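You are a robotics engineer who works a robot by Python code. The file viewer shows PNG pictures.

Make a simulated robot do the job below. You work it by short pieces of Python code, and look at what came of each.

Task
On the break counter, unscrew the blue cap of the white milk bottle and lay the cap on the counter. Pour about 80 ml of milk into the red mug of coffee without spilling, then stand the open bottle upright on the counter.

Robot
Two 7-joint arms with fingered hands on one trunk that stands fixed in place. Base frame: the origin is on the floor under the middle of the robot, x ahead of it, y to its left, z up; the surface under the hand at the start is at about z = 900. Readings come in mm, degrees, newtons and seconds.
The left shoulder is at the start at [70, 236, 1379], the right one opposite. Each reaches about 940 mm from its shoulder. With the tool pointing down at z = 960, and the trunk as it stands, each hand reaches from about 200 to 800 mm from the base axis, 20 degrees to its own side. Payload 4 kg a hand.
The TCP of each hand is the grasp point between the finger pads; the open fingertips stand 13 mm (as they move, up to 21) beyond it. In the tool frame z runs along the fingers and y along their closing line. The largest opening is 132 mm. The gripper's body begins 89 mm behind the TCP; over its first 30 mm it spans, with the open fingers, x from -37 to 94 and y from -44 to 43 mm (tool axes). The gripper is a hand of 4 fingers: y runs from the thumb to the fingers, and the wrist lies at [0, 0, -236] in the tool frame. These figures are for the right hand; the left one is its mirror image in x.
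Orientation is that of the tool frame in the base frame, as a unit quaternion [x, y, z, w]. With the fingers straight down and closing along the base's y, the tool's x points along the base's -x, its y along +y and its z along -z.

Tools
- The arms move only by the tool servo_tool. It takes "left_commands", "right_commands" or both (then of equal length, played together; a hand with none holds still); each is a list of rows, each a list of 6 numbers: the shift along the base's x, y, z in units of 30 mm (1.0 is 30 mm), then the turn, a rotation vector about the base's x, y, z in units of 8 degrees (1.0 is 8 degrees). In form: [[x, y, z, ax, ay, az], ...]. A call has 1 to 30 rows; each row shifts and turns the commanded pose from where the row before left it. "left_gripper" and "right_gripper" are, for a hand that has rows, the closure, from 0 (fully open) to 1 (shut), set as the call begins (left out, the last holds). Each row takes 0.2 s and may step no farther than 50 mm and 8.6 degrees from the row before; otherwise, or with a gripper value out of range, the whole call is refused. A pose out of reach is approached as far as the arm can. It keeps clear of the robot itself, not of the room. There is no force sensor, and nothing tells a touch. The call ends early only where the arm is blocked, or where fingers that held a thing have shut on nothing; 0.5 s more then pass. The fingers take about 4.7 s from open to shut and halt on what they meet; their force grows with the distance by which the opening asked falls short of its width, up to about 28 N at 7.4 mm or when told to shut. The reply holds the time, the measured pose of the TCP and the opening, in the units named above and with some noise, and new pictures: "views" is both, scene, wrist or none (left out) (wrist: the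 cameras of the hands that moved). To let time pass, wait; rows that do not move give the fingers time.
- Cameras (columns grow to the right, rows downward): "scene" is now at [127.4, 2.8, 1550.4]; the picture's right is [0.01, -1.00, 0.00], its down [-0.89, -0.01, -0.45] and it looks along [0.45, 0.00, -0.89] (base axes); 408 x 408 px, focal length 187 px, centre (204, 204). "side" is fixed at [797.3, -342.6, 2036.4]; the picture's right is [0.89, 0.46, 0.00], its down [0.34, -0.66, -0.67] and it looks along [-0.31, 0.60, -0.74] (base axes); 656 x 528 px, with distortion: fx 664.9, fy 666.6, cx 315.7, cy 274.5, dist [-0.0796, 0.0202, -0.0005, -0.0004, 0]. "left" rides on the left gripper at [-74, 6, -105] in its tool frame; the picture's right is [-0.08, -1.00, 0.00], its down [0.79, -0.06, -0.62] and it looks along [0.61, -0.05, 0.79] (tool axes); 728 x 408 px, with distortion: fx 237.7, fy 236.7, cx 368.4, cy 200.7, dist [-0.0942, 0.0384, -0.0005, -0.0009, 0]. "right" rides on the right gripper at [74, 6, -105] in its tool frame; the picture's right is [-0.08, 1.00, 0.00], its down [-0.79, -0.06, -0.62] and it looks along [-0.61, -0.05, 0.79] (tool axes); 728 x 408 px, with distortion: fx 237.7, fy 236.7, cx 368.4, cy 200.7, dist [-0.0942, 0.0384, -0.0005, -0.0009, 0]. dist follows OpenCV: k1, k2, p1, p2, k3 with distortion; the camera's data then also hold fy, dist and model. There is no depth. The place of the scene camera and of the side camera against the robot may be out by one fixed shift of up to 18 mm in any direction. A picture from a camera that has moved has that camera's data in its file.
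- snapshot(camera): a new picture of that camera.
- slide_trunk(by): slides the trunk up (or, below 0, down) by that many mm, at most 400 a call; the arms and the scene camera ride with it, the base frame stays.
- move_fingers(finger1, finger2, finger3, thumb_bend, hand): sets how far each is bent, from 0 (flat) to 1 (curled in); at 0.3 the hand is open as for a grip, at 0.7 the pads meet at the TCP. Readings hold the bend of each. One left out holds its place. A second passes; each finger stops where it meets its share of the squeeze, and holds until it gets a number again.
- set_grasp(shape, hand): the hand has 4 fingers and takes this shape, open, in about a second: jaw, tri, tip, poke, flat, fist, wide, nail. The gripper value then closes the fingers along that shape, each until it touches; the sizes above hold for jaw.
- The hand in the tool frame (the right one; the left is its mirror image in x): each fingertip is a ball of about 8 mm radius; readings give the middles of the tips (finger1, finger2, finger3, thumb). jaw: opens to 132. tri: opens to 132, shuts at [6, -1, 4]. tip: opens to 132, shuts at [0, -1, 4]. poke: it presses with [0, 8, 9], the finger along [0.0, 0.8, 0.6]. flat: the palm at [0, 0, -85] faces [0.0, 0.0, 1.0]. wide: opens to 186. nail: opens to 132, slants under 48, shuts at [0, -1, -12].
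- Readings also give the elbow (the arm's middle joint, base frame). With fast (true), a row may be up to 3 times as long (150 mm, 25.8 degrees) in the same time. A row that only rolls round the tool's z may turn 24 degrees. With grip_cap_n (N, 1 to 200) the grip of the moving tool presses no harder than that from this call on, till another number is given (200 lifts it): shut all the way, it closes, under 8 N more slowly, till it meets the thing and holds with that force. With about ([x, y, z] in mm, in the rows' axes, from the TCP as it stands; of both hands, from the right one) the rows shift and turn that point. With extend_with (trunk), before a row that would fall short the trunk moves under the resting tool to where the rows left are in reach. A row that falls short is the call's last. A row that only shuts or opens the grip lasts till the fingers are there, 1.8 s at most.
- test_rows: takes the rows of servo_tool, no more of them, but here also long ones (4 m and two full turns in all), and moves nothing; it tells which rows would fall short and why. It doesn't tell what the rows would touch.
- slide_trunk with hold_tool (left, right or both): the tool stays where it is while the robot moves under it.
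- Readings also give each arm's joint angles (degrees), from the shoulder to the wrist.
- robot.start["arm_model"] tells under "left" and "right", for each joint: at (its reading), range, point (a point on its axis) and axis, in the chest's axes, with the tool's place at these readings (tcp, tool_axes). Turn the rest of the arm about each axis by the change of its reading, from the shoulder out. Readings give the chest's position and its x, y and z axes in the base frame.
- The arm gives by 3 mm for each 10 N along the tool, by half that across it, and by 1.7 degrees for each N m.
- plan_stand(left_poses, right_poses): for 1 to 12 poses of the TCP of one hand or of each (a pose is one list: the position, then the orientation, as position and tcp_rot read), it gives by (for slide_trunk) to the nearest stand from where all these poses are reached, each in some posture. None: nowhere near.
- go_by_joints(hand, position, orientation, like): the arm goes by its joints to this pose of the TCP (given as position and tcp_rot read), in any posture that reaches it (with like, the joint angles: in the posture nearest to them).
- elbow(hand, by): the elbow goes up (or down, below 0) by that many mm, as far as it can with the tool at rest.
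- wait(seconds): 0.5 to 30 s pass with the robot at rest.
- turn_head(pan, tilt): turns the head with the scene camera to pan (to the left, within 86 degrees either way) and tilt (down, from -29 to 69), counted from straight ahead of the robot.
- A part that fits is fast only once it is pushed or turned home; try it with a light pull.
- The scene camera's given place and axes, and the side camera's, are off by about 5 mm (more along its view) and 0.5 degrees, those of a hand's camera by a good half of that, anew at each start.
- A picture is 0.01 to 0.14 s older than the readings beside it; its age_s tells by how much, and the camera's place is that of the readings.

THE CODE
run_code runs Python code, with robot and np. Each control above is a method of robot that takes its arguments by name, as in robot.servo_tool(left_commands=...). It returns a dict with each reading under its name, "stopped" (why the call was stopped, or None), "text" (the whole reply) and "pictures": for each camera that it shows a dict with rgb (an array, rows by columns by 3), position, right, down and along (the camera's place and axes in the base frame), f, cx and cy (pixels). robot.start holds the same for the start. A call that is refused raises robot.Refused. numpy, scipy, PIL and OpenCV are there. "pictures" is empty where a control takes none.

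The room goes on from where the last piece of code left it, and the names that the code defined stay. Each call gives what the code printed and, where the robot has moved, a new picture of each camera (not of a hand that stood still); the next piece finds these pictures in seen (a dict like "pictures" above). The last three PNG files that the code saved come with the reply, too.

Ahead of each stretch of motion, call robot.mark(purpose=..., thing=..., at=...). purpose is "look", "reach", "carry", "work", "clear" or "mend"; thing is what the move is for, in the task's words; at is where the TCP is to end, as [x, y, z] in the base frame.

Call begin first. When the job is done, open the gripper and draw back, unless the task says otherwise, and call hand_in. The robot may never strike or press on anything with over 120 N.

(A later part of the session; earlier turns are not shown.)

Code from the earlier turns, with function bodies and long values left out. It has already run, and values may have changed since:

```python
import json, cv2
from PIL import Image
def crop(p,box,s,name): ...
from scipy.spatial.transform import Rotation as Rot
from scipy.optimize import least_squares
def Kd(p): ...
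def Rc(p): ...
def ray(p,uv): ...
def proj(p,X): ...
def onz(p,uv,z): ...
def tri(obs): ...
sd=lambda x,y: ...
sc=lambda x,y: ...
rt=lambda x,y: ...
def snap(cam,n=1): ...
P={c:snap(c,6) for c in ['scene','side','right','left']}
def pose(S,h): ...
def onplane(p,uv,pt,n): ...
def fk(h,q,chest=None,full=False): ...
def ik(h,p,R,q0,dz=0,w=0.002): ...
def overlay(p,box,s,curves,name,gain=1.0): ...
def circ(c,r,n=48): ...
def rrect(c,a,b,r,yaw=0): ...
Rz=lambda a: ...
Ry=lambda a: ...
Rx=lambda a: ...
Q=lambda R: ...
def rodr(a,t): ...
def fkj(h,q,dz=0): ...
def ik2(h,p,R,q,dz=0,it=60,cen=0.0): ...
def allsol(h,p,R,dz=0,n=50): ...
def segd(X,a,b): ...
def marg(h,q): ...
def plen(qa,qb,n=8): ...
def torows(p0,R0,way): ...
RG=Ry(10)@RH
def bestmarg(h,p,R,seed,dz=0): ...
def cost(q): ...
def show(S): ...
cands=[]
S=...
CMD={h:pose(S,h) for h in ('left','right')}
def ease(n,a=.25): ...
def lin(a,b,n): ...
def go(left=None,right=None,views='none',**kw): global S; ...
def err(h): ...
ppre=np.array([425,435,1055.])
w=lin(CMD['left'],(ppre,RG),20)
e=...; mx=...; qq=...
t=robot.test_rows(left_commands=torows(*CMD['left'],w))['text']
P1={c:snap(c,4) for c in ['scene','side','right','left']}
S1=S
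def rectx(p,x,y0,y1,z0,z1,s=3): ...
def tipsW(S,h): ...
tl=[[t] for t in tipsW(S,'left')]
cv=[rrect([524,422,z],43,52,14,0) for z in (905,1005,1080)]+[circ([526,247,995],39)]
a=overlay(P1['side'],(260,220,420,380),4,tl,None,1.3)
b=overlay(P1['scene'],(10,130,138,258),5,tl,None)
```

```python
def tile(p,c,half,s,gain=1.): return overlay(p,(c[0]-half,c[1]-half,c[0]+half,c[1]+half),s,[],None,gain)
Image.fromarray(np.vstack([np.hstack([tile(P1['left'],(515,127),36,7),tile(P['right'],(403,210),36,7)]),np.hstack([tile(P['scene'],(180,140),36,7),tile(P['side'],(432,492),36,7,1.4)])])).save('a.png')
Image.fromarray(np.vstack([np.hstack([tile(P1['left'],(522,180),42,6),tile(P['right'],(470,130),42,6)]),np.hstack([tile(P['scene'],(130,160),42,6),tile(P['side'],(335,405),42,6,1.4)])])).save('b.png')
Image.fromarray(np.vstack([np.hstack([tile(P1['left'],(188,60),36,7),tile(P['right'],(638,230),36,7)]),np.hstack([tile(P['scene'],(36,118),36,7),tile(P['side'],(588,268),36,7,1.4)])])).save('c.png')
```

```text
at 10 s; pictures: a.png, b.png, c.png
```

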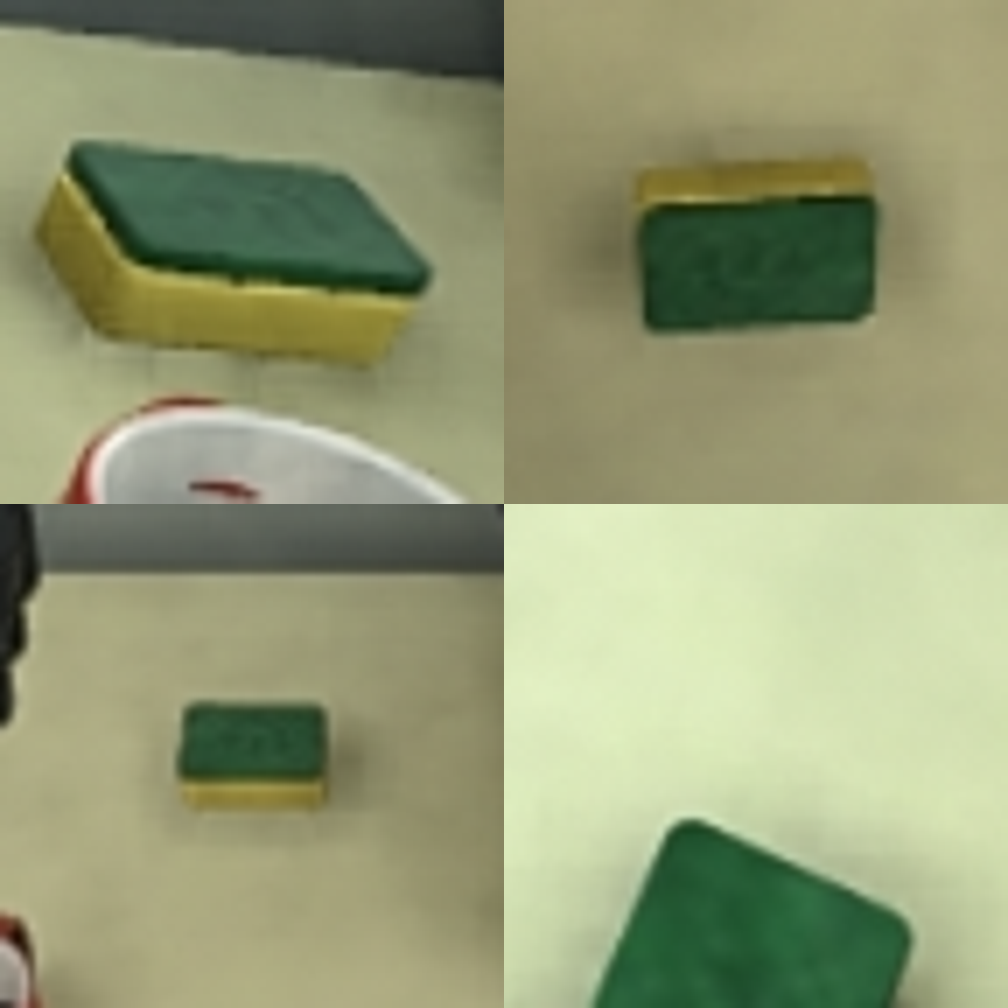

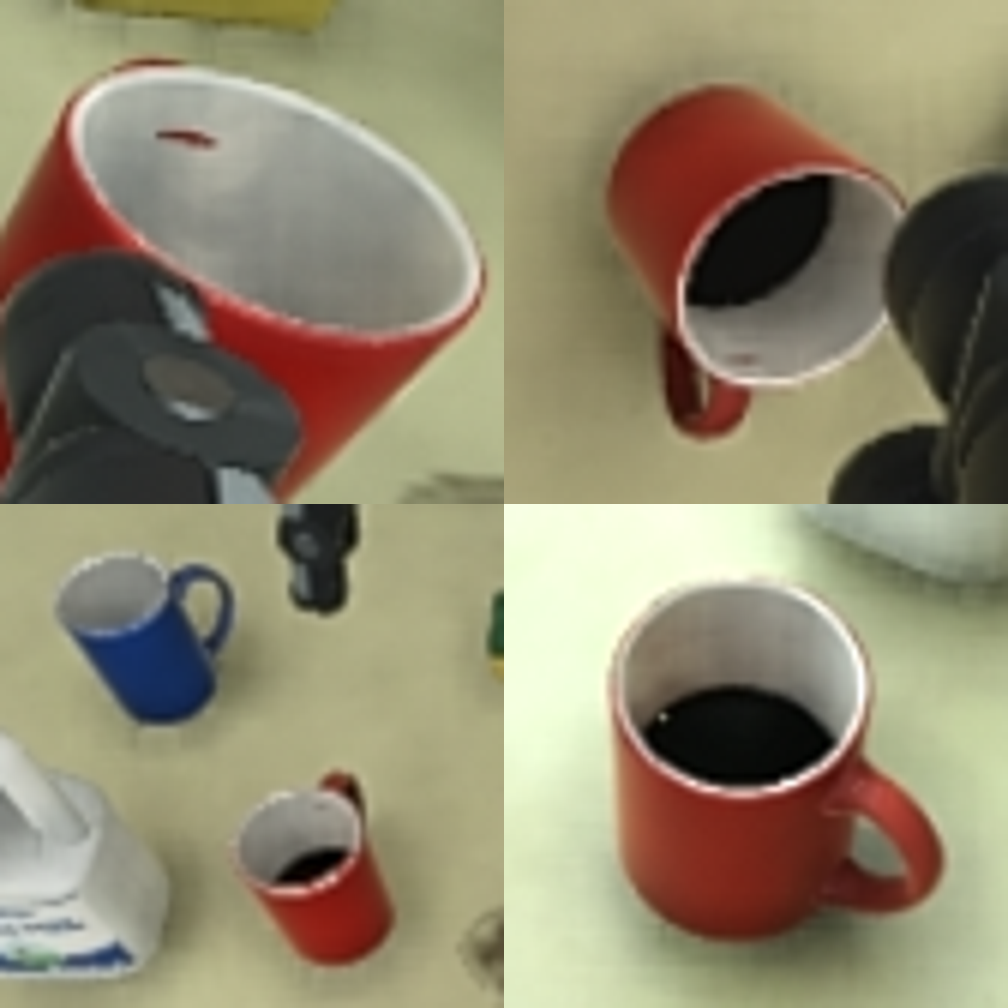

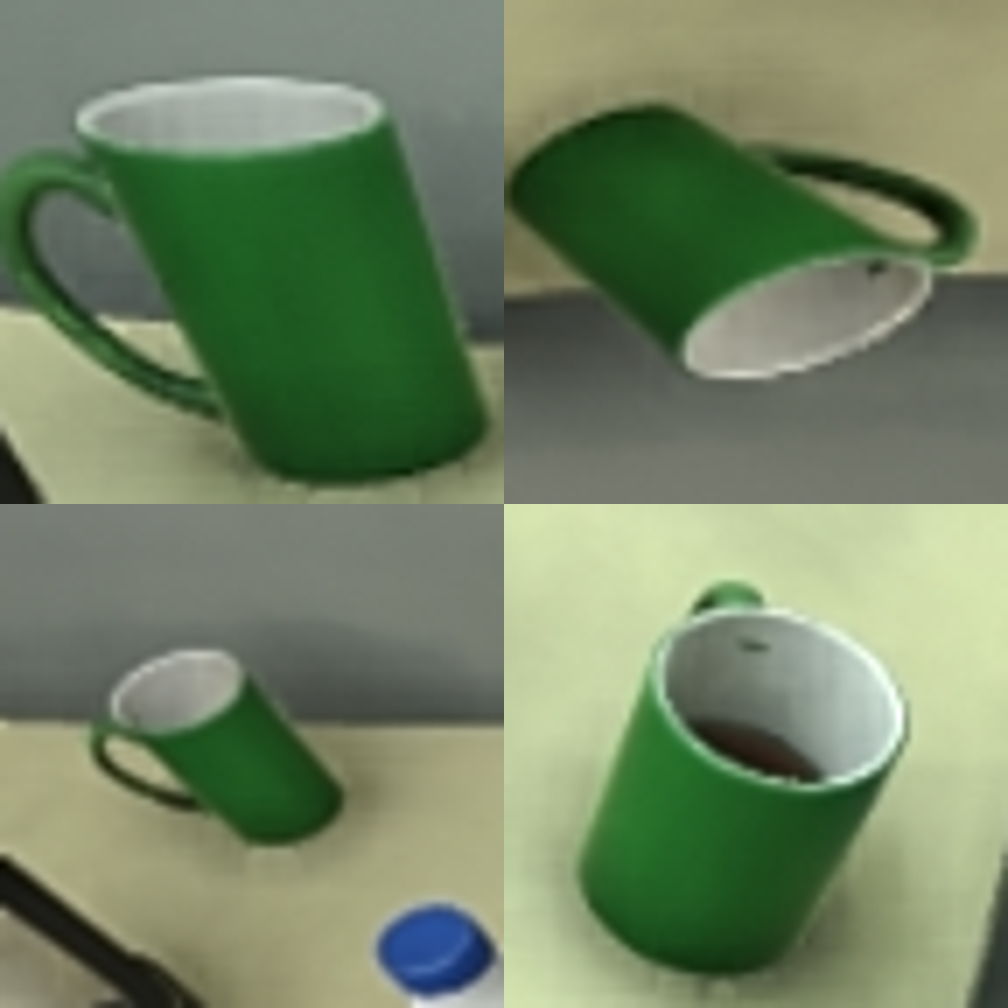

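```python
P0=robot.start['pictures'];S0=robot.start
for PP in (P0,P,P1):
    for c in PP: PP[c]['cam']=c
CAMS=['scene','side','left','right']
def corr(p,cal):
    d=cal[p['cam']];R=Rc(p);q=dict(p);q['position']=np.array(p['position'])+R@d[:3]
    R2=R@Rot.from_rotvec(np.radians(d[3:])).as_matrix();q['right'],q['down'],q['along']=R2.T;return q
def T_(c,half,s,ox,oy): return lambda pts:[(c[0]-half+(x-ox)/s-.5,c[1]-half+(y-oy)/s-.5) for x,y in pts]
def C_(x0,y0,s): return lambda pts:[(x0+x/s-.5,y0+y/s-.5) for x,y in pts]
circs={'red':[(P1['left'],T_((522,180),42,6,0,0)([(78,130),(110,82),(190,72),(300,102),(400,160),(476,270),(440,322),(365,336),(250,305),(140,240)])),
 (P['right'],T_((470,130),42,6,504,0)([(682,310),(710,228),(770,180),(830,168),(890,196),(875,330),(780,381),(710,365)])),
 (P['scene'],T_((130,160),42,6,0,504)([(236,850),(262,806),(312,791),(358,830),(335,876),(280,892)])),
 (P['side'],T_((335,405),42,6,504,504)([(618,685),(655,608),(740,579),(830,612),(864,688),(830,762),(745,793),(655,762)])),
 (P0['left'],C_(380,0,4)([(586,70),(600,115),(645,132),(710,105),(760,50)]))],
 'green':[(P1['left'],T_((188,60),36,7,0,0)([(81,125),(140,91),(255,79),(350,90),(382,110),(320,142),(205,153),(120,145)])),
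 (P['right'],T_((638,230),36,7,504,0)([(687,355),(730,300),(800,268),(875,256),(930,280),(880,335),(800,367),(730,376)])),
 (P['scene'],T_((36,118),36,7,0,504)([(112,710),(150,665),(205,650),(242,675),(205,720),(150,733)])),
 (P['side'],T_((588,268),36,7,504,504)([(659,675),(685,625),(755,610),(850,645),(902,720),(878,772),(810,786),(710,750)]))]}
a7=C_(115,0,7);b4=C_(260,220,4);l25=C_(150,0,2.5);s5=C_(10-128,130,5);r4=C_(90,160,4)
pts={'sponge':[(P1['left'],T_((515,127),36,7,0,0)([(243,203)])[0]),(P['right'],T_((403,210),36,7,504,0)([(760,270)])[0]),(P['scene'],T_((180,140),36,7,0,504)([(254,738)])[0]),(P['side'],T_((432,492),36,7,504,504)([(745,980)])[0])],
 'cap':[sd(431,141),sc(184,205),rt(821,381)]}
knu={'tj2':[(P['scene'],S0,'right',a7([(728,688)])[0]),(P1['side'],S1,'left',b4([(122,277)])[0]),(P1['left'],S1,'left',l25([(914,617)])[0]),(P['right'],S0,'right',(202,248))],
 'tj3':[(P['scene'],S0,'right',a7([(776,810)])[0]),(P1['side'],S1,'left',b4([(164,329)])[0]),(P1['left'],S1,'left',l25([(903,505)])[0]),(P['right'],S0,'right',(211,199))],
 'fj2':[(P['scene'],S0,'right',a7([(175,745)])[0]),(P1['side'],S1,'left',b4([(240,95)])[0]),(P1['left'],S1,'left',l25([(102,461)])[0]),(P['right'],S0,'right',rt(496,442)[1])],
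 'fj3':[(P['scene'],S0,'right',a7([(165,870)])[0]),(P1['side'],S1,'left',b4([(306,109)])[0]),(P1['left'],S1,'left',l25([(147,354)])[0]),(P['right'],S0,'right',rt(406,262)[1])]}
c6=C_(295,0,6)
known=[(P1['side'],tipsW(S1,'left')[3],b4([(196,371)])[0]),(P1['side'],tipsW(S1,'left')[0],b4([(346,138)])[0]),(P1['scene'],tipsW(S1,'left')[0],s5([(788,272)])[0]),(P1['scene'],tipsW(S1,'left')[2],s5([(838,321)])[0]),(P1['scene'],tipsW(S1,'left')[3],s5([(1057,297)])[0]),
 (P['side'],tipsW(S0,'right')[3],r4([(238,908)])[0]),(P['side'],tipsW(S0,'right')[2],r4([(554,603)])[0]),(P['side'],tipsW(S0,'left')[3],c6([(173,897)])[0]),(P['side'],tipsW(S0,'left')[0],c6([(470,642)])[0]),(P['side'],tipsW(S0,'left')[2],c6([(330,603)])[0]),(P['scene'],tipsW(S0,'right')[3],a7([(785,858)])[0])]
def cres(p,uv,c,r):
    X=np.array([onz(p,u,c[2]) for u in uv]);d=X-c;Y=c+d/np.linalg.norm(d,axis=1)[:,None]*r
    t=np.c_[-d[:,1],d[:,0],0*d[:,0]]*.01;a=proj(p,Y);tt=proj(p,Y+t)-a;n=np.c_[-tt[:,1],tt[:,0]];n/=np.linalg.norm(n,axis=1)[:,None]
    return ((np.array(uv)-a)*n).sum(1)
def unpack(x):
    cal={c:x[6*i:6*i+6] for i,c in enumerate(CAMS)};k=27;o={}
    for n in circs:o[n]=x[k:k+4];k+=4
    for n in list(pts)+list(knu):o[n]=x[k:k+3];k+=3
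    return cal,x[24:27],o
def res(x):
    cal,sh,o=unpack(x);r=[sh/10]
    for c in CAMS:
        if c in('scene','side'): r+=[(cal[c][:3]-Rc(P[c]).T@sh)/[3,3,6],cal[c][3:]/.4]
        else: r+=[cal[c][:3]/[2,2,3],cal[c][3:]/.25]
    for n in circs:
        for p,uv in circs[n]: r.append(cres(corr(p,cal),uv,o[n][:3],o[n][3])/.7)
    for n in pts:
        for p,uv in pts[n]: r.append((proj(corr(p,cal),o[n])[0]-uv)/.8)
    for n in knu:
        for p,SS,h,uv in knu[n]:
            pp,R=pose(SS,h);X=pp+R@(o[n]*[1 if h=='right' else -1,1,1]);r.append((proj(corr(p,cal),X)[0]-uv)/.8)
    for p,X,uv in known:r.append((proj(corr(p,cal),X)[0]-uv)/.9)
    return np.concatenate(r)
x0=np.r_[np.zeros(27),528,250,995,38,880,830,995,38,760,100,930,526,426,1144,11,-58,-45,10,-71,-16,34,58,-45,33,71,-16]
r=least_squares(res,x0,loss='soft_l1',diff_step=None);XBA=r.x;CAL,sh,O=unpack(r.x)
print(np.sqrt(np.mean(r.fun**2)),np.abs(r.fun).max(),sh);print(CAL);print(O)
cc=lambda p:corr(p,CAL)
cx,cy,cz=O['cap']
cv=[rrect([cx,cy,z],43,52,20,0) for z in (910,1000,1075)]+[circ(O['red'][:3],O['red'][3]),circ(O['cap'],20)]
_=overlay(cc(P1['left']),(250,0,600,270),3,cv,'a.png');_=overlay(cc(P1['side']),(290,245,430,455),5,cv,'b.png')
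Image.fromarray(np.hstack([rectx(cc(P1['left']),cx-43,350,500,890,1150,3.5),rectx(cc(P1['left']),cx,350,500,890,1150,3.5)])).save('c.png')
```

```text
0.6309272613818679 3.6312777545305153 [5.3  7.38 1.68]
{'scene': array([-7.83, -5.43, -6.11, -0.09,  0.3 ,  0.23]), 'side': array([ 9.1 , -3.28,  2.77, -0.09, -0.11,  0.01]), 'left': array([-2.73,  1.37, -1.22,  0.02,  0.18, -0.17]), 'right': array([ 4.23,  0.83,  3.32, -0.15,  0.2 ,  0.12])}
{'red': array([531.18, 252.87, 996.57,  37.37]), 'green': array([884.23, 810.06, 997.12,  37.55]), 'sponge': array([775.77, 125.63, 937.61]), 'cap': array([ 528.11,  430.22, 1145.51]), 'tj2': array([ 11.26, -55.96, -48.76]), 'tj3': array([ 10.57, -69.99, -17.51]), 'fj2': array([ 32.15,  59.56, -49.41]), 'fj3': array([ 31.49,  71.02, -17.48])}
at 10 s; pictures: a.png, b.png, c.png
```

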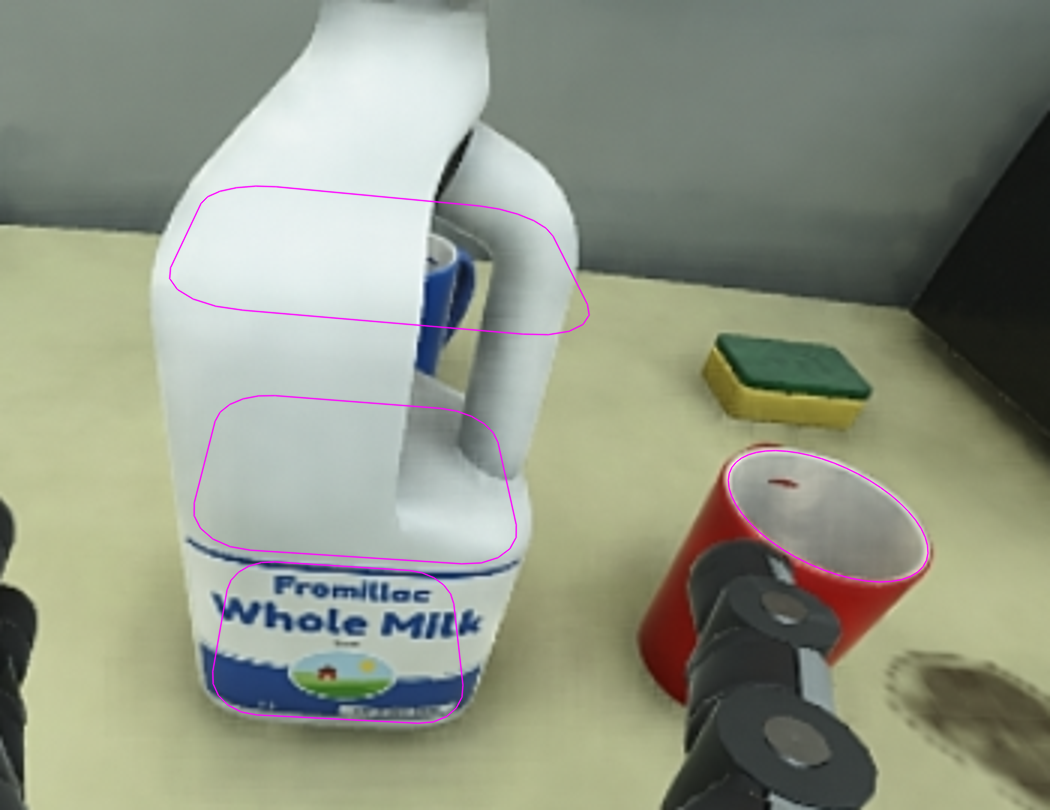

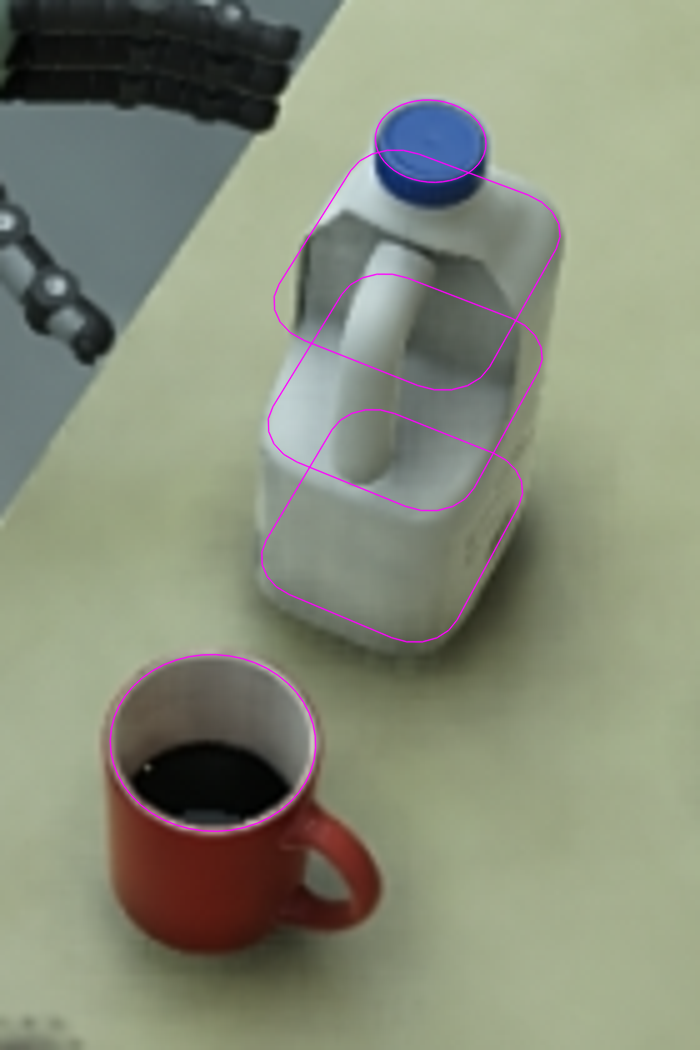

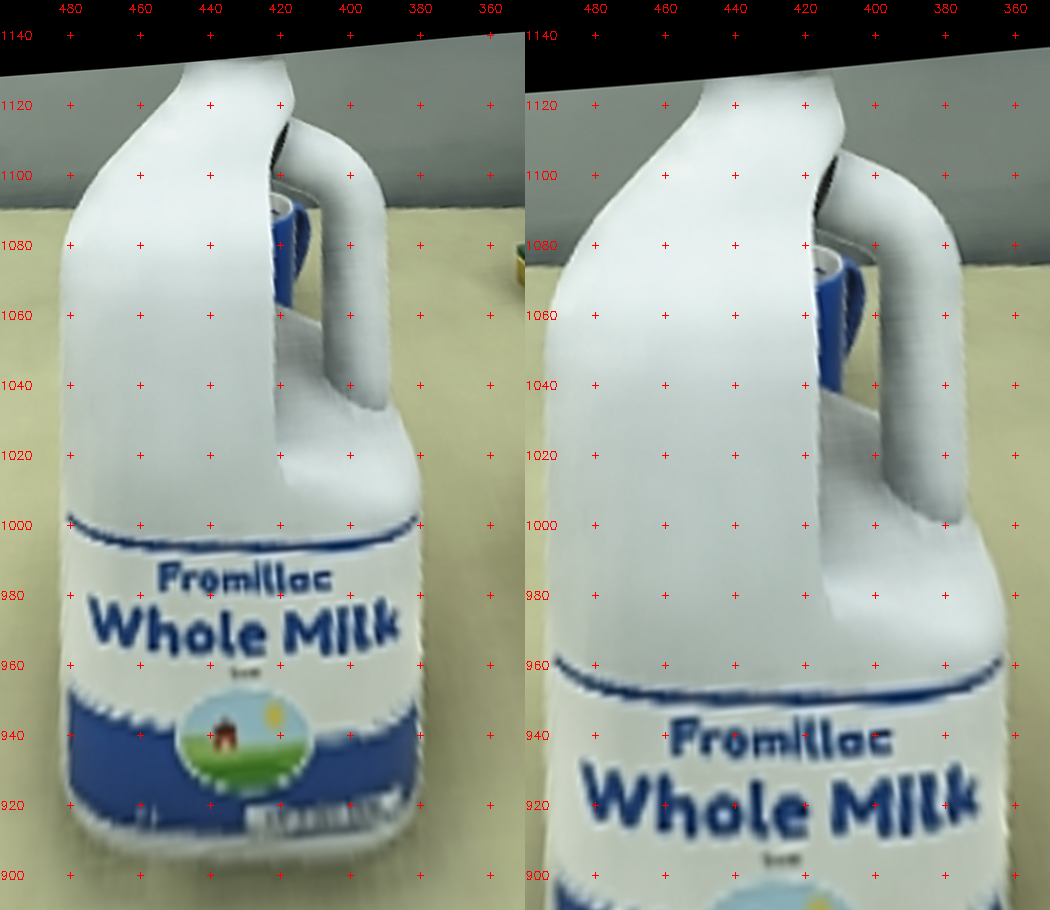

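```python
robot.mark(purpose='reach',thing='white milk bottle',at=[512,455,1045])
go(left=lin(CMD['left'],(np.array([466,458,1049.]),RG),8),left_gripper=0.39);show(S);print(err('left'))
def look(cams=('scene','side','left','right'),n=3):
    o={}
    for c in cams:
        p=snap(c,n);p['cam']=c;o[c]=cc(p);o[c]['raw']=p
    return o
V=look();tl=[[t] for t in tipsW(S,'left')];print(tipsW(S,'left'))
_=overlay(V['left'],(230,0,580,270),3,tl,'a.png');_=overlay(V['side'],(280,230,420,390),6,tl,'b.png',1.2)
```

```text
left [467.2, 457.3, 1048.7] [0.001, 0.765, -0.002, 0.644] w 80.8 q [-28.3, 6.6, 44.0, 120.5, -39.8, -4.8, 116.9] tips [[-23.3, 47.8, 6.1], [0.2, 47.8, 6.9], [22.5, 48.3, 6.5], [0.2, -50.7, 4.3]]
right [408.9, 44.5, 1329.2] [-0.001, 1.0, -0.001, -0.001] w 131.8 q [134.8, 5.8, -94.6, 97.5, -83.7, 44.1, 92.4] tips [[22.9, 74.1, 4.7], [0.5, 74.0, 5.6], [-23.6, 74.2, 4.9], [-0.1, -74.7, 4.1]]
t 11.9 stopped None chest [3.5, 1.2, 1378.9]
(array([ 1.2, -0.7, -0.3]), array([-0.1 , -0.18, -0.24]))
[[ 477.38  505.1  1070.53]
 [ 474.16  505.07 1047.24]
 [ 469.97  505.55 1025.34]
 [ 471.19  406.58 1047.86]]
at 12 s; pictures: scene, left, side, a.png, b.png
```

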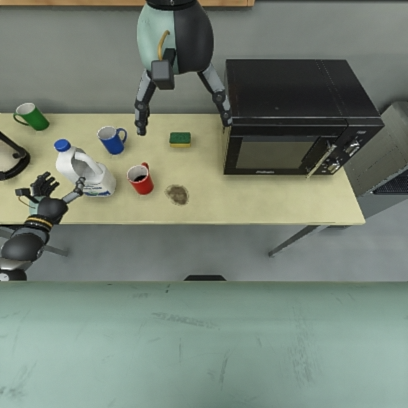

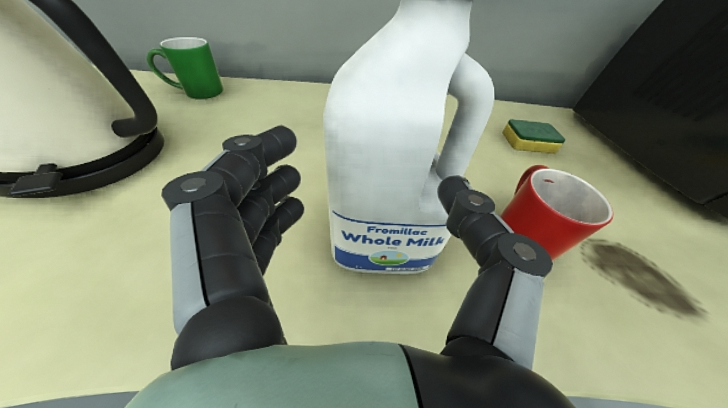

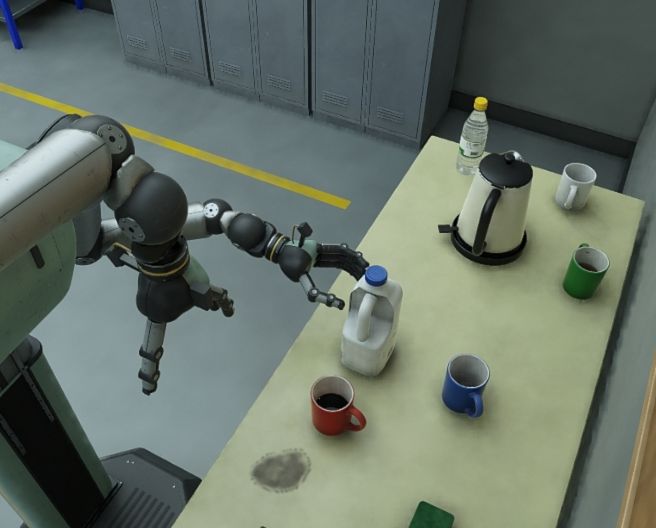

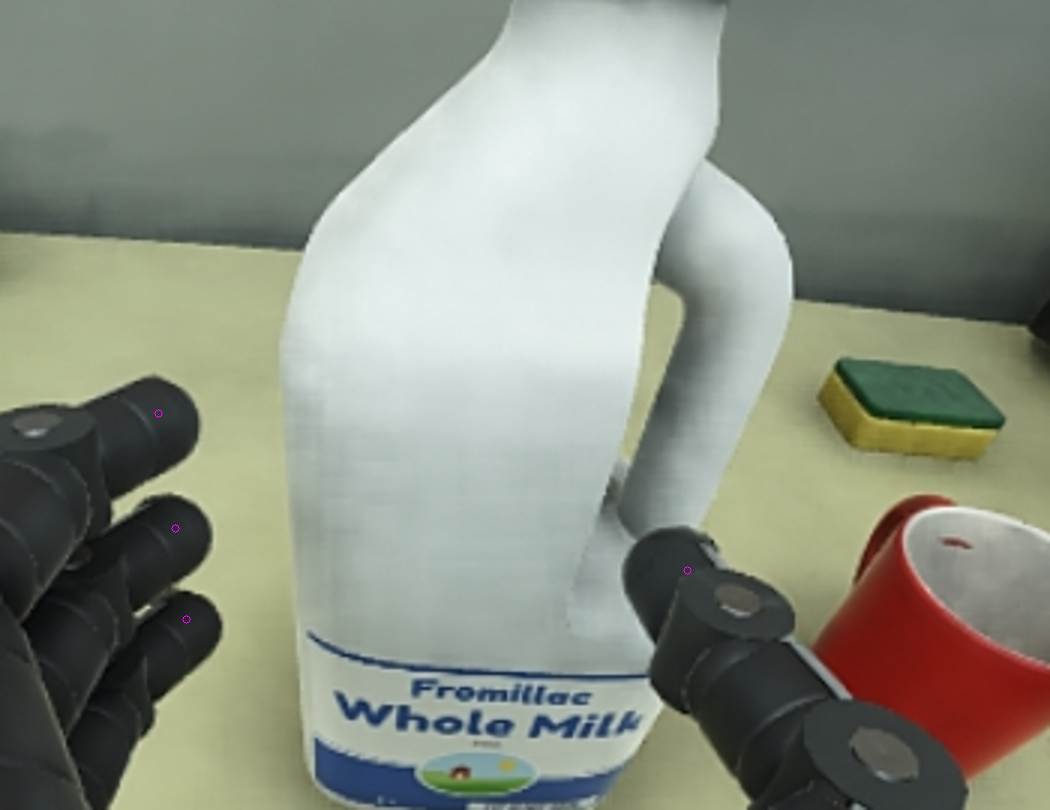

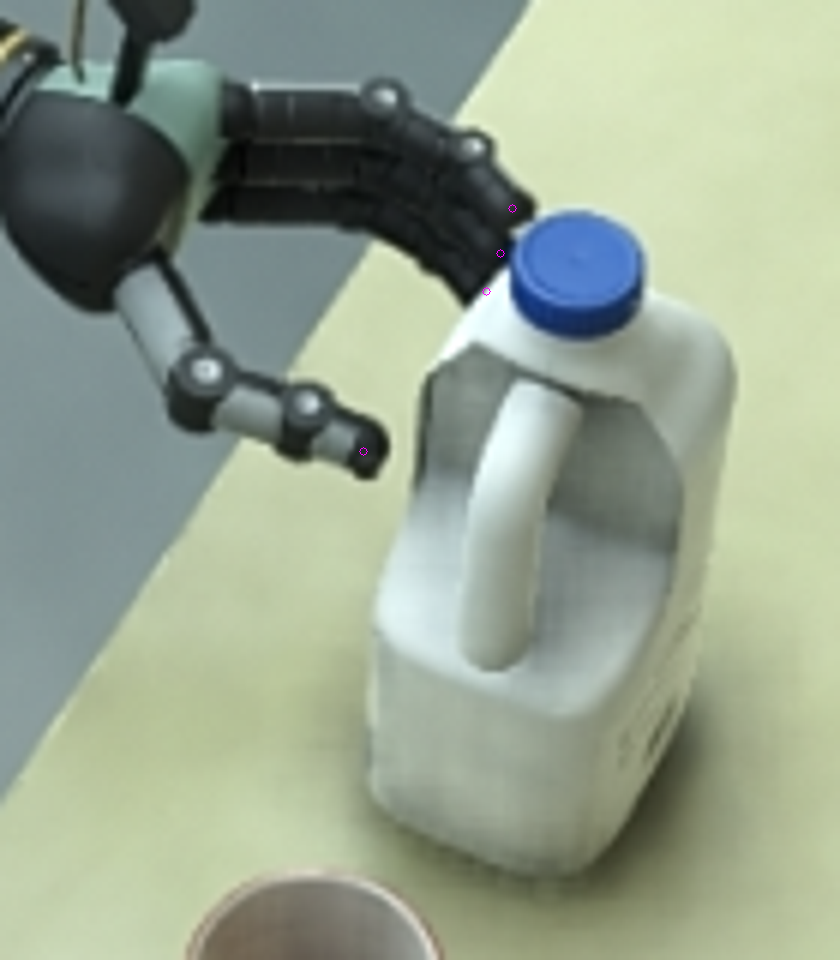

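```python
V2=V;S2=S
f=C_(230,0,3)
print('edge',onplane(V['left'],f([(616,450)])[0],(484,0,0),(1,0,0)))
print('face',onplane(V['left'],f([(286,450)])[0],(505,0,0),(1,0,0)))
print('handle',[onplane(V['left'],u,(526,0,0),(1,0,0)) for u in f([(652,410),(750,410)])])
e=onplane(V['left'],f([(616,450)])[0],(484,0,0),(1,0,0))
if 419<e[1]<425:
    go(left=lin(CMD['left'],(np.array([516,459,1044.]),RG),8));show(S);print(err('left'))
    V=look();tl=[[t] for t in tipsW(S,'left')];print(tipsW(S,'left'))
    _=overlay(V['side'],(290,240,430,400),6,tl+[circ(O['cap'],20)],'b.png',1.2)
```

```text
edge [ 484.    423.65 1065.44]
face [ 505.    488.4  1044.36]
handle [array([ 526.  ,  401.66, 1049.37]), array([ 526.  ,  377.13, 1052.05])]
left [515.0, 458.8, 1044.5] [0.002, 0.765, -0.003, 0.644] w 80.8 q [-21.5, 9.1, 39.9, 115.4, -38.1, -8.5, 114.9] tips [[-23.3, 47.8, 6.1], [0.2, 47.8, 6.9], [22.5, 48.3, 6.5], [0.2, -50.7, 4.3]]
right [408.9, 44.6, 1329.2] [-0.001, 1.0, -0.001, -0.001] w 131.8 q [134.8, 5.8, -94.6, 97.5, -83.7, 44.1, 92.4] tips [[22.9, 74.1, 4.7], [0.5, 74.0, 5.6], [-23.6, 74.2, 4.9], [-0.1, -74.7, 4.1]]
t 14.0 stopped None chest [3.8, 1.3, 1378.9]
(array([-1. , -0.2,  0.5]), array([-0.12, -0.18, -0.4 ]))
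[[ 525.31  506.57 1066.32]
 [ 522.1   506.55 1043.03]
 [ 517.9   507.03 1021.12]
 [ 518.85  408.07 1043.67]]
at 14 s; pictures: scene, left, side, b.png
```

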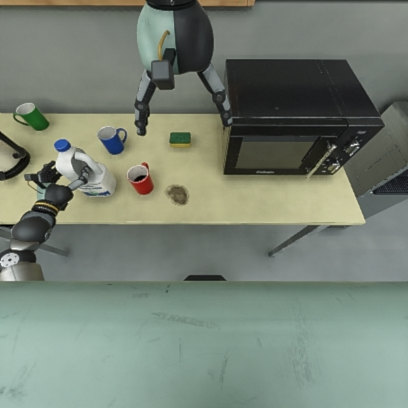

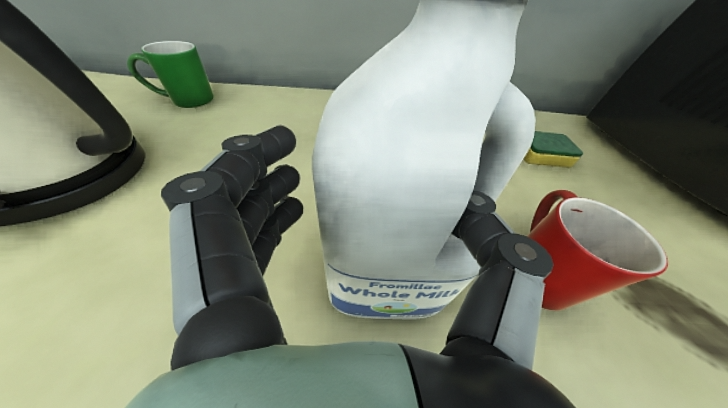

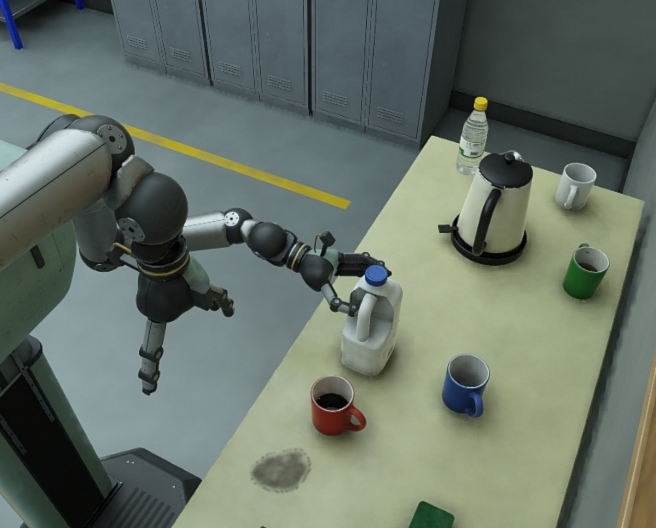

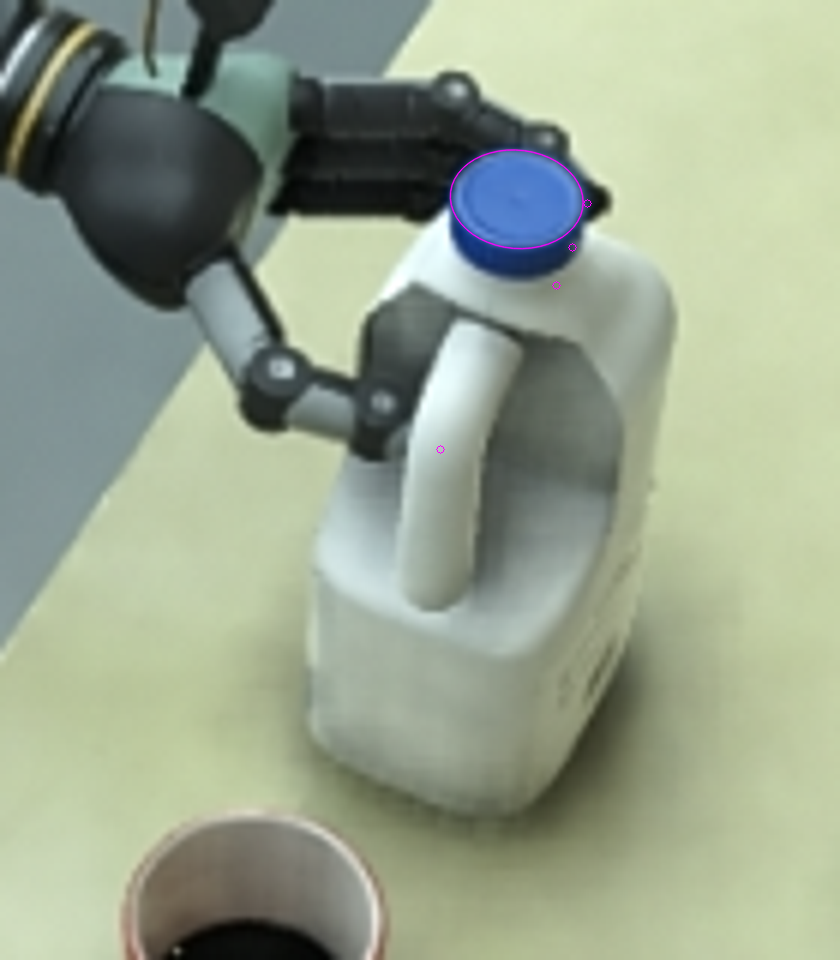

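```python
V3=V
w=lin(CMD['left'],(np.array([522,456.5,1043.]),RG),2)
go(left=w+[w[-1]]*5,left_gripper=1.0);show(S);print(err('left'),S['left_bend'])
V=look();V4=V;S4=S;tl=[[t] for t in tipsW(S,'left')];print(tipsW(S,'left'))
_=overlay(V['side'],(290,240,430,400),6,tl+[circ(O['cap'],20)],'b.png',1.2)
```

```text
left [520.9, 455.0, 1043.7] [0.003, 0.766, -0.003, 0.643] w 61.4 q [-20.6, 9.0, 39.1, 115.0, -37.6, -9.3, 114.3] tips [[-22.7, 34.5, 4.8], [0.3, 35.9, 4.6], [22.6, 36.2, 5.7], [0.3, -44.2, 3.2]]
right [409.2, 44.5, 1329.1] [-0.001, 1.0, -0.001, -0.001] w 131.8 q [134.8, 5.8, -94.6, 97.6, -83.7, 44.1, 92.5] tips [[22.9, 74.1, 4.7], [0.5, 74.0, 5.6], [-23.6, 74.2, 4.9], [-0.1, -74.7, 4.1]]
t 15.8 stopped None chest [3.4, 1.8, 1378.2]
(array([-1.1, -1.5,  0.7]), array([-0.04, -0.02, -0.48])) [0.54, 0.53, 0.53, 0.5]
[[ 529.85  489.44 1065.2 ]
 [ 525.68  490.86 1042.58]
 [ 522.9   491.17 1020.43]
 [ 523.63  410.77 1042.88]]
at 16 s; pictures: scene, left, side, b.png
```

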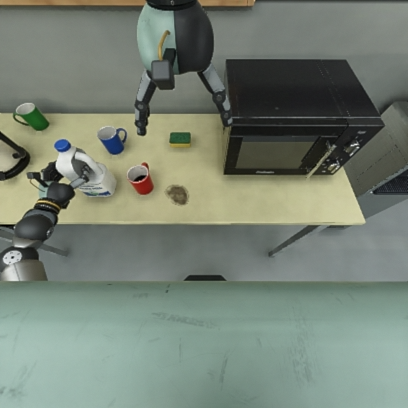

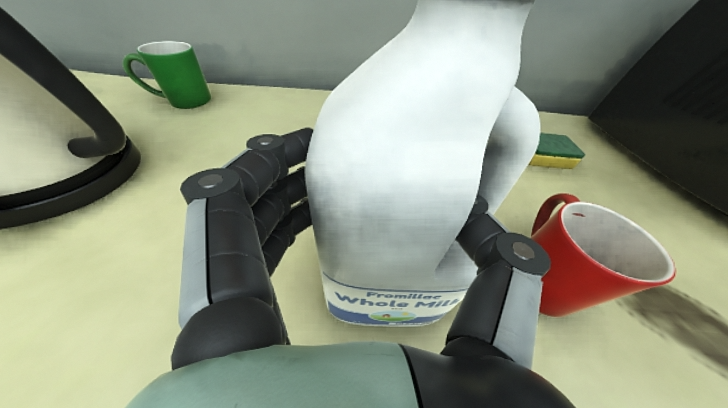

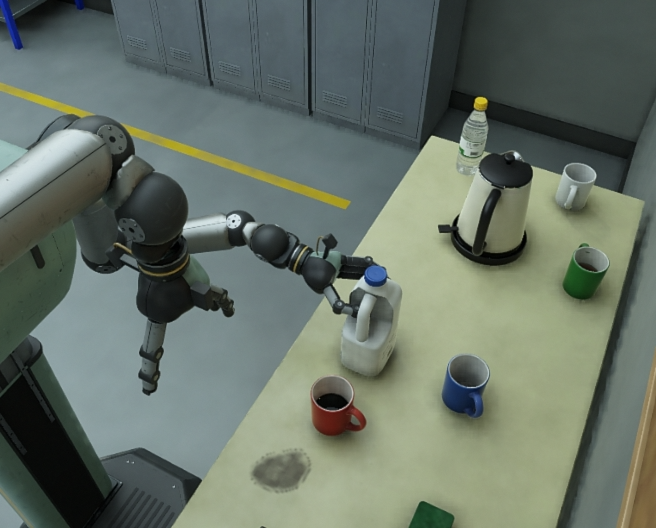

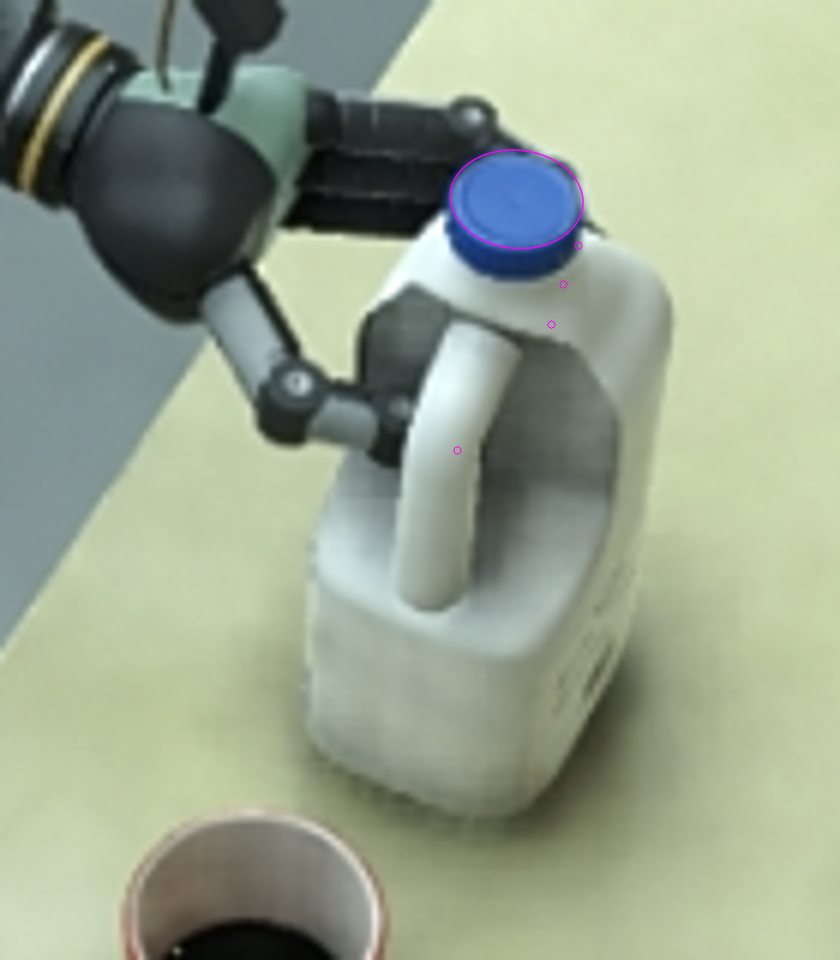

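```python
GRASP=(CMD['left'][0].copy(),CMD['left'][1].copy())
robot.mark(purpose='carry',thing='white milk bottle',at=[470,165,1165])
go(left=lin(CMD['left'],(GRASP[0]+[0,0,35],RG),6));show(S);print(err('left'),S['left_bend'],S['chest axes'],S4['chest axes'])
V=look();V5=V;S5=S
p4,R4=pose(S4,'left');capT=R4.T@(O['cap']+[-.5,-.5,0]-p4);JR=R4.T.copy()
p,R=pose(S,'left')
_=overlay(V['side'],(290,230,430,390),6,[circ(p+R@capT,20)],'b.png',1.2)
Image.fromarray(np.clip(np.dstack([V4['left']['rgb'][...,0],V['left']['rgb'][...,1],V['left']['rgb'][...,2]]),0,255).astype(np.uint8)).resize((1456,816)).save('a.png')
```

```text
left [522.2, 456.9, 1076.3] [0.003, 0.766, -0.001, 0.643] w 61.4 q [-20.3, 10.8, 40.5, 119.6, -39.3, -12.9, 119.2] tips [[-22.8, 32.8, 4.5], [0.3, 35.9, 4.6], [22.8, 37.6, 6.4], [-0.5, -44.9, 2.8]]
right [409.4, 45.1, 1329.1] [-0.001, 1.0, -0.001, -0.001] w 131.8 q [134.8, 5.9, -94.5, 97.8, -83.8, 44.1, 92.6] tips [[22.9, 74.1, 4.7], [0.5, 74.0, 5.6], [-23.6, 74.2, 4.9], [-0.1, -74.7, 4.1]]
t 17.4 stopped None chest [3.6, 2.5, 1378.8]
(array([ 0.2,  0.4, -1.7]), array([ 0.13, -0.02, -0.34])) [0.55, 0.53, 0.53, 0.5] [[1.0, 0.0, -0.003], [0.0, 1.0, -0.0021], [0.003, 0.0021, 1.0]] [[1.0, -0.0001, -0.0023], [0.0001, 1.0, -0.0014], [0.0023, 0.0014, 1.0]]
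at 17 s; pictures: scene, left, side, b.png, a.png
```

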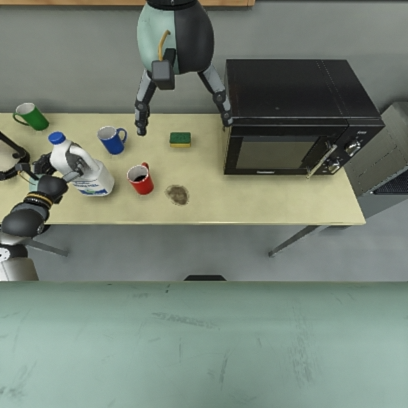

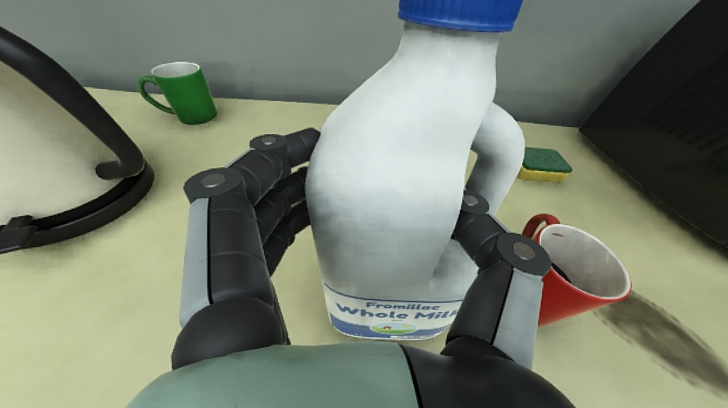

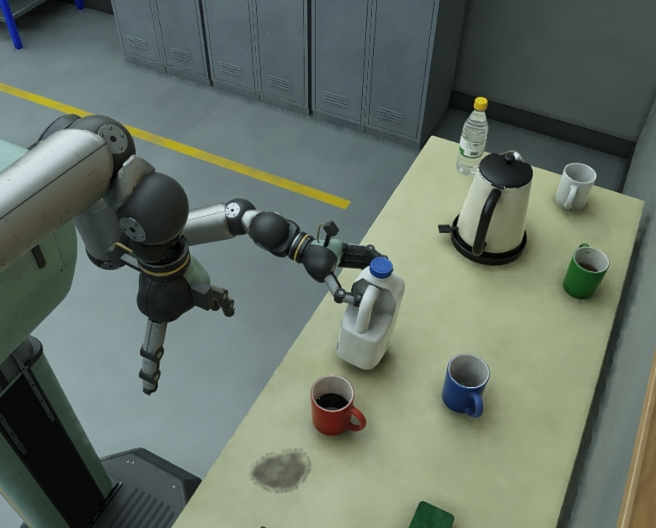

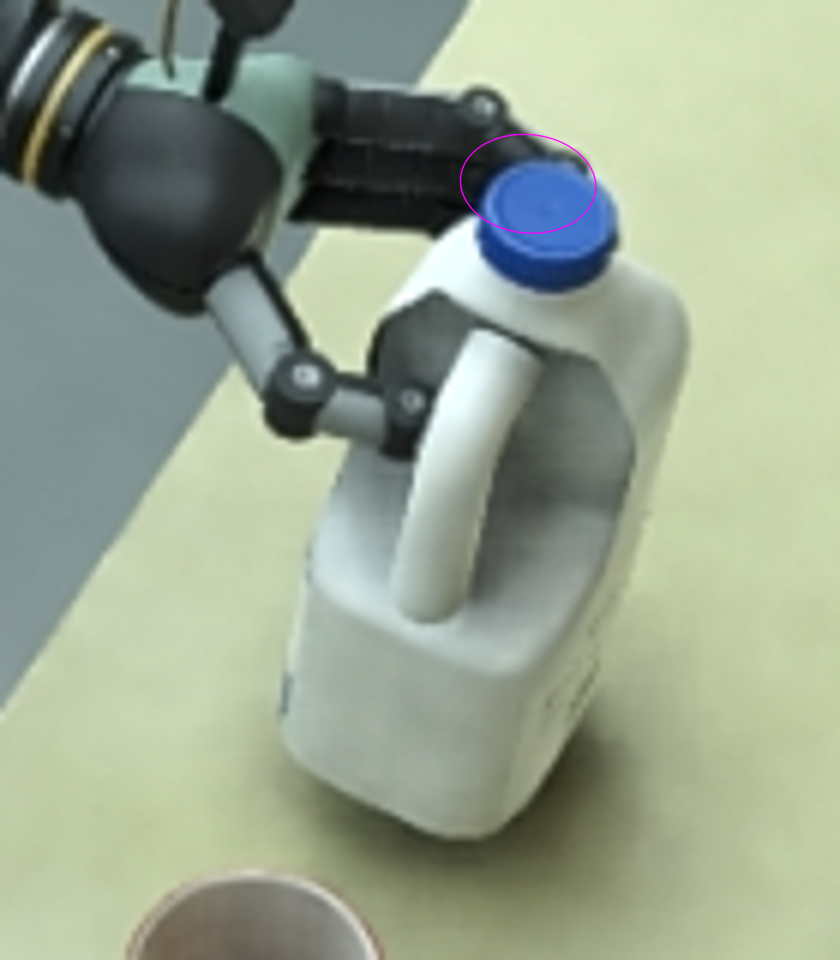

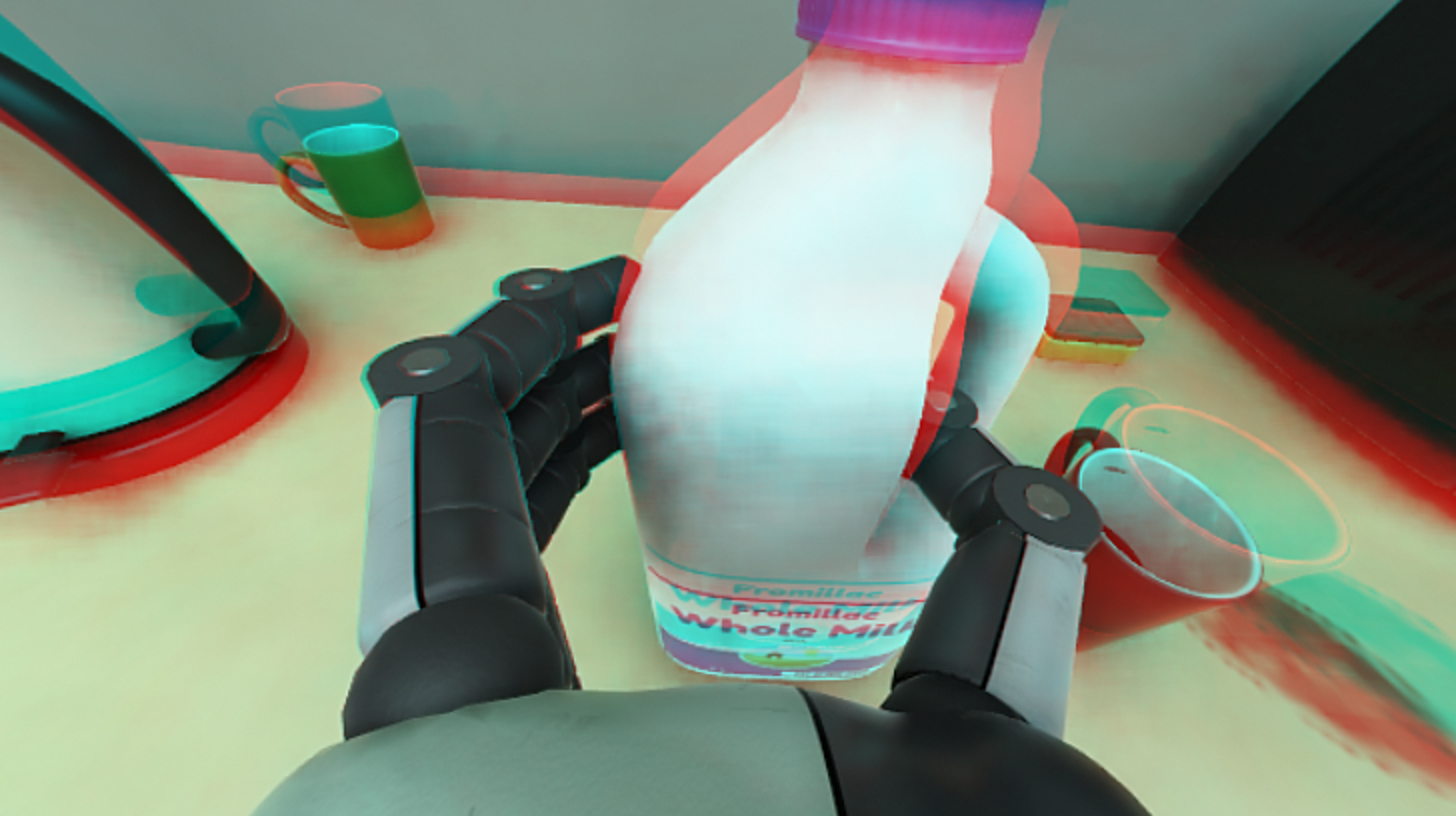

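```python
V=look();V6=V
a=overlay(V['scene'],(20,110,140,215),8,[],'a.png');b=overlay(V['right'],(490,60,700,200),5,[],'b.png')
Image.fromarray(np.vstack([overlay(V5['left'],(280,0,580,170),3,[],None),overlay(V['left'],(280,0,580,170),3,[],None)])).save('c.png')
def bluemask(p):
    a=p['rgb'].astype(float);return (a[...,2]>a[...,0]*1.5+15)&(a[...,2]>a[...,1]*1.25)
print(bluemask(V5['left'])[:100,380:540].sum(),bluemask(V['left'])[:100,380:540].sum())
print(robot.snapshot(camera='left')['text'])
```

```text
3344 3342
taken
at 17 s; pictures: a.png, b.png, c.png
```

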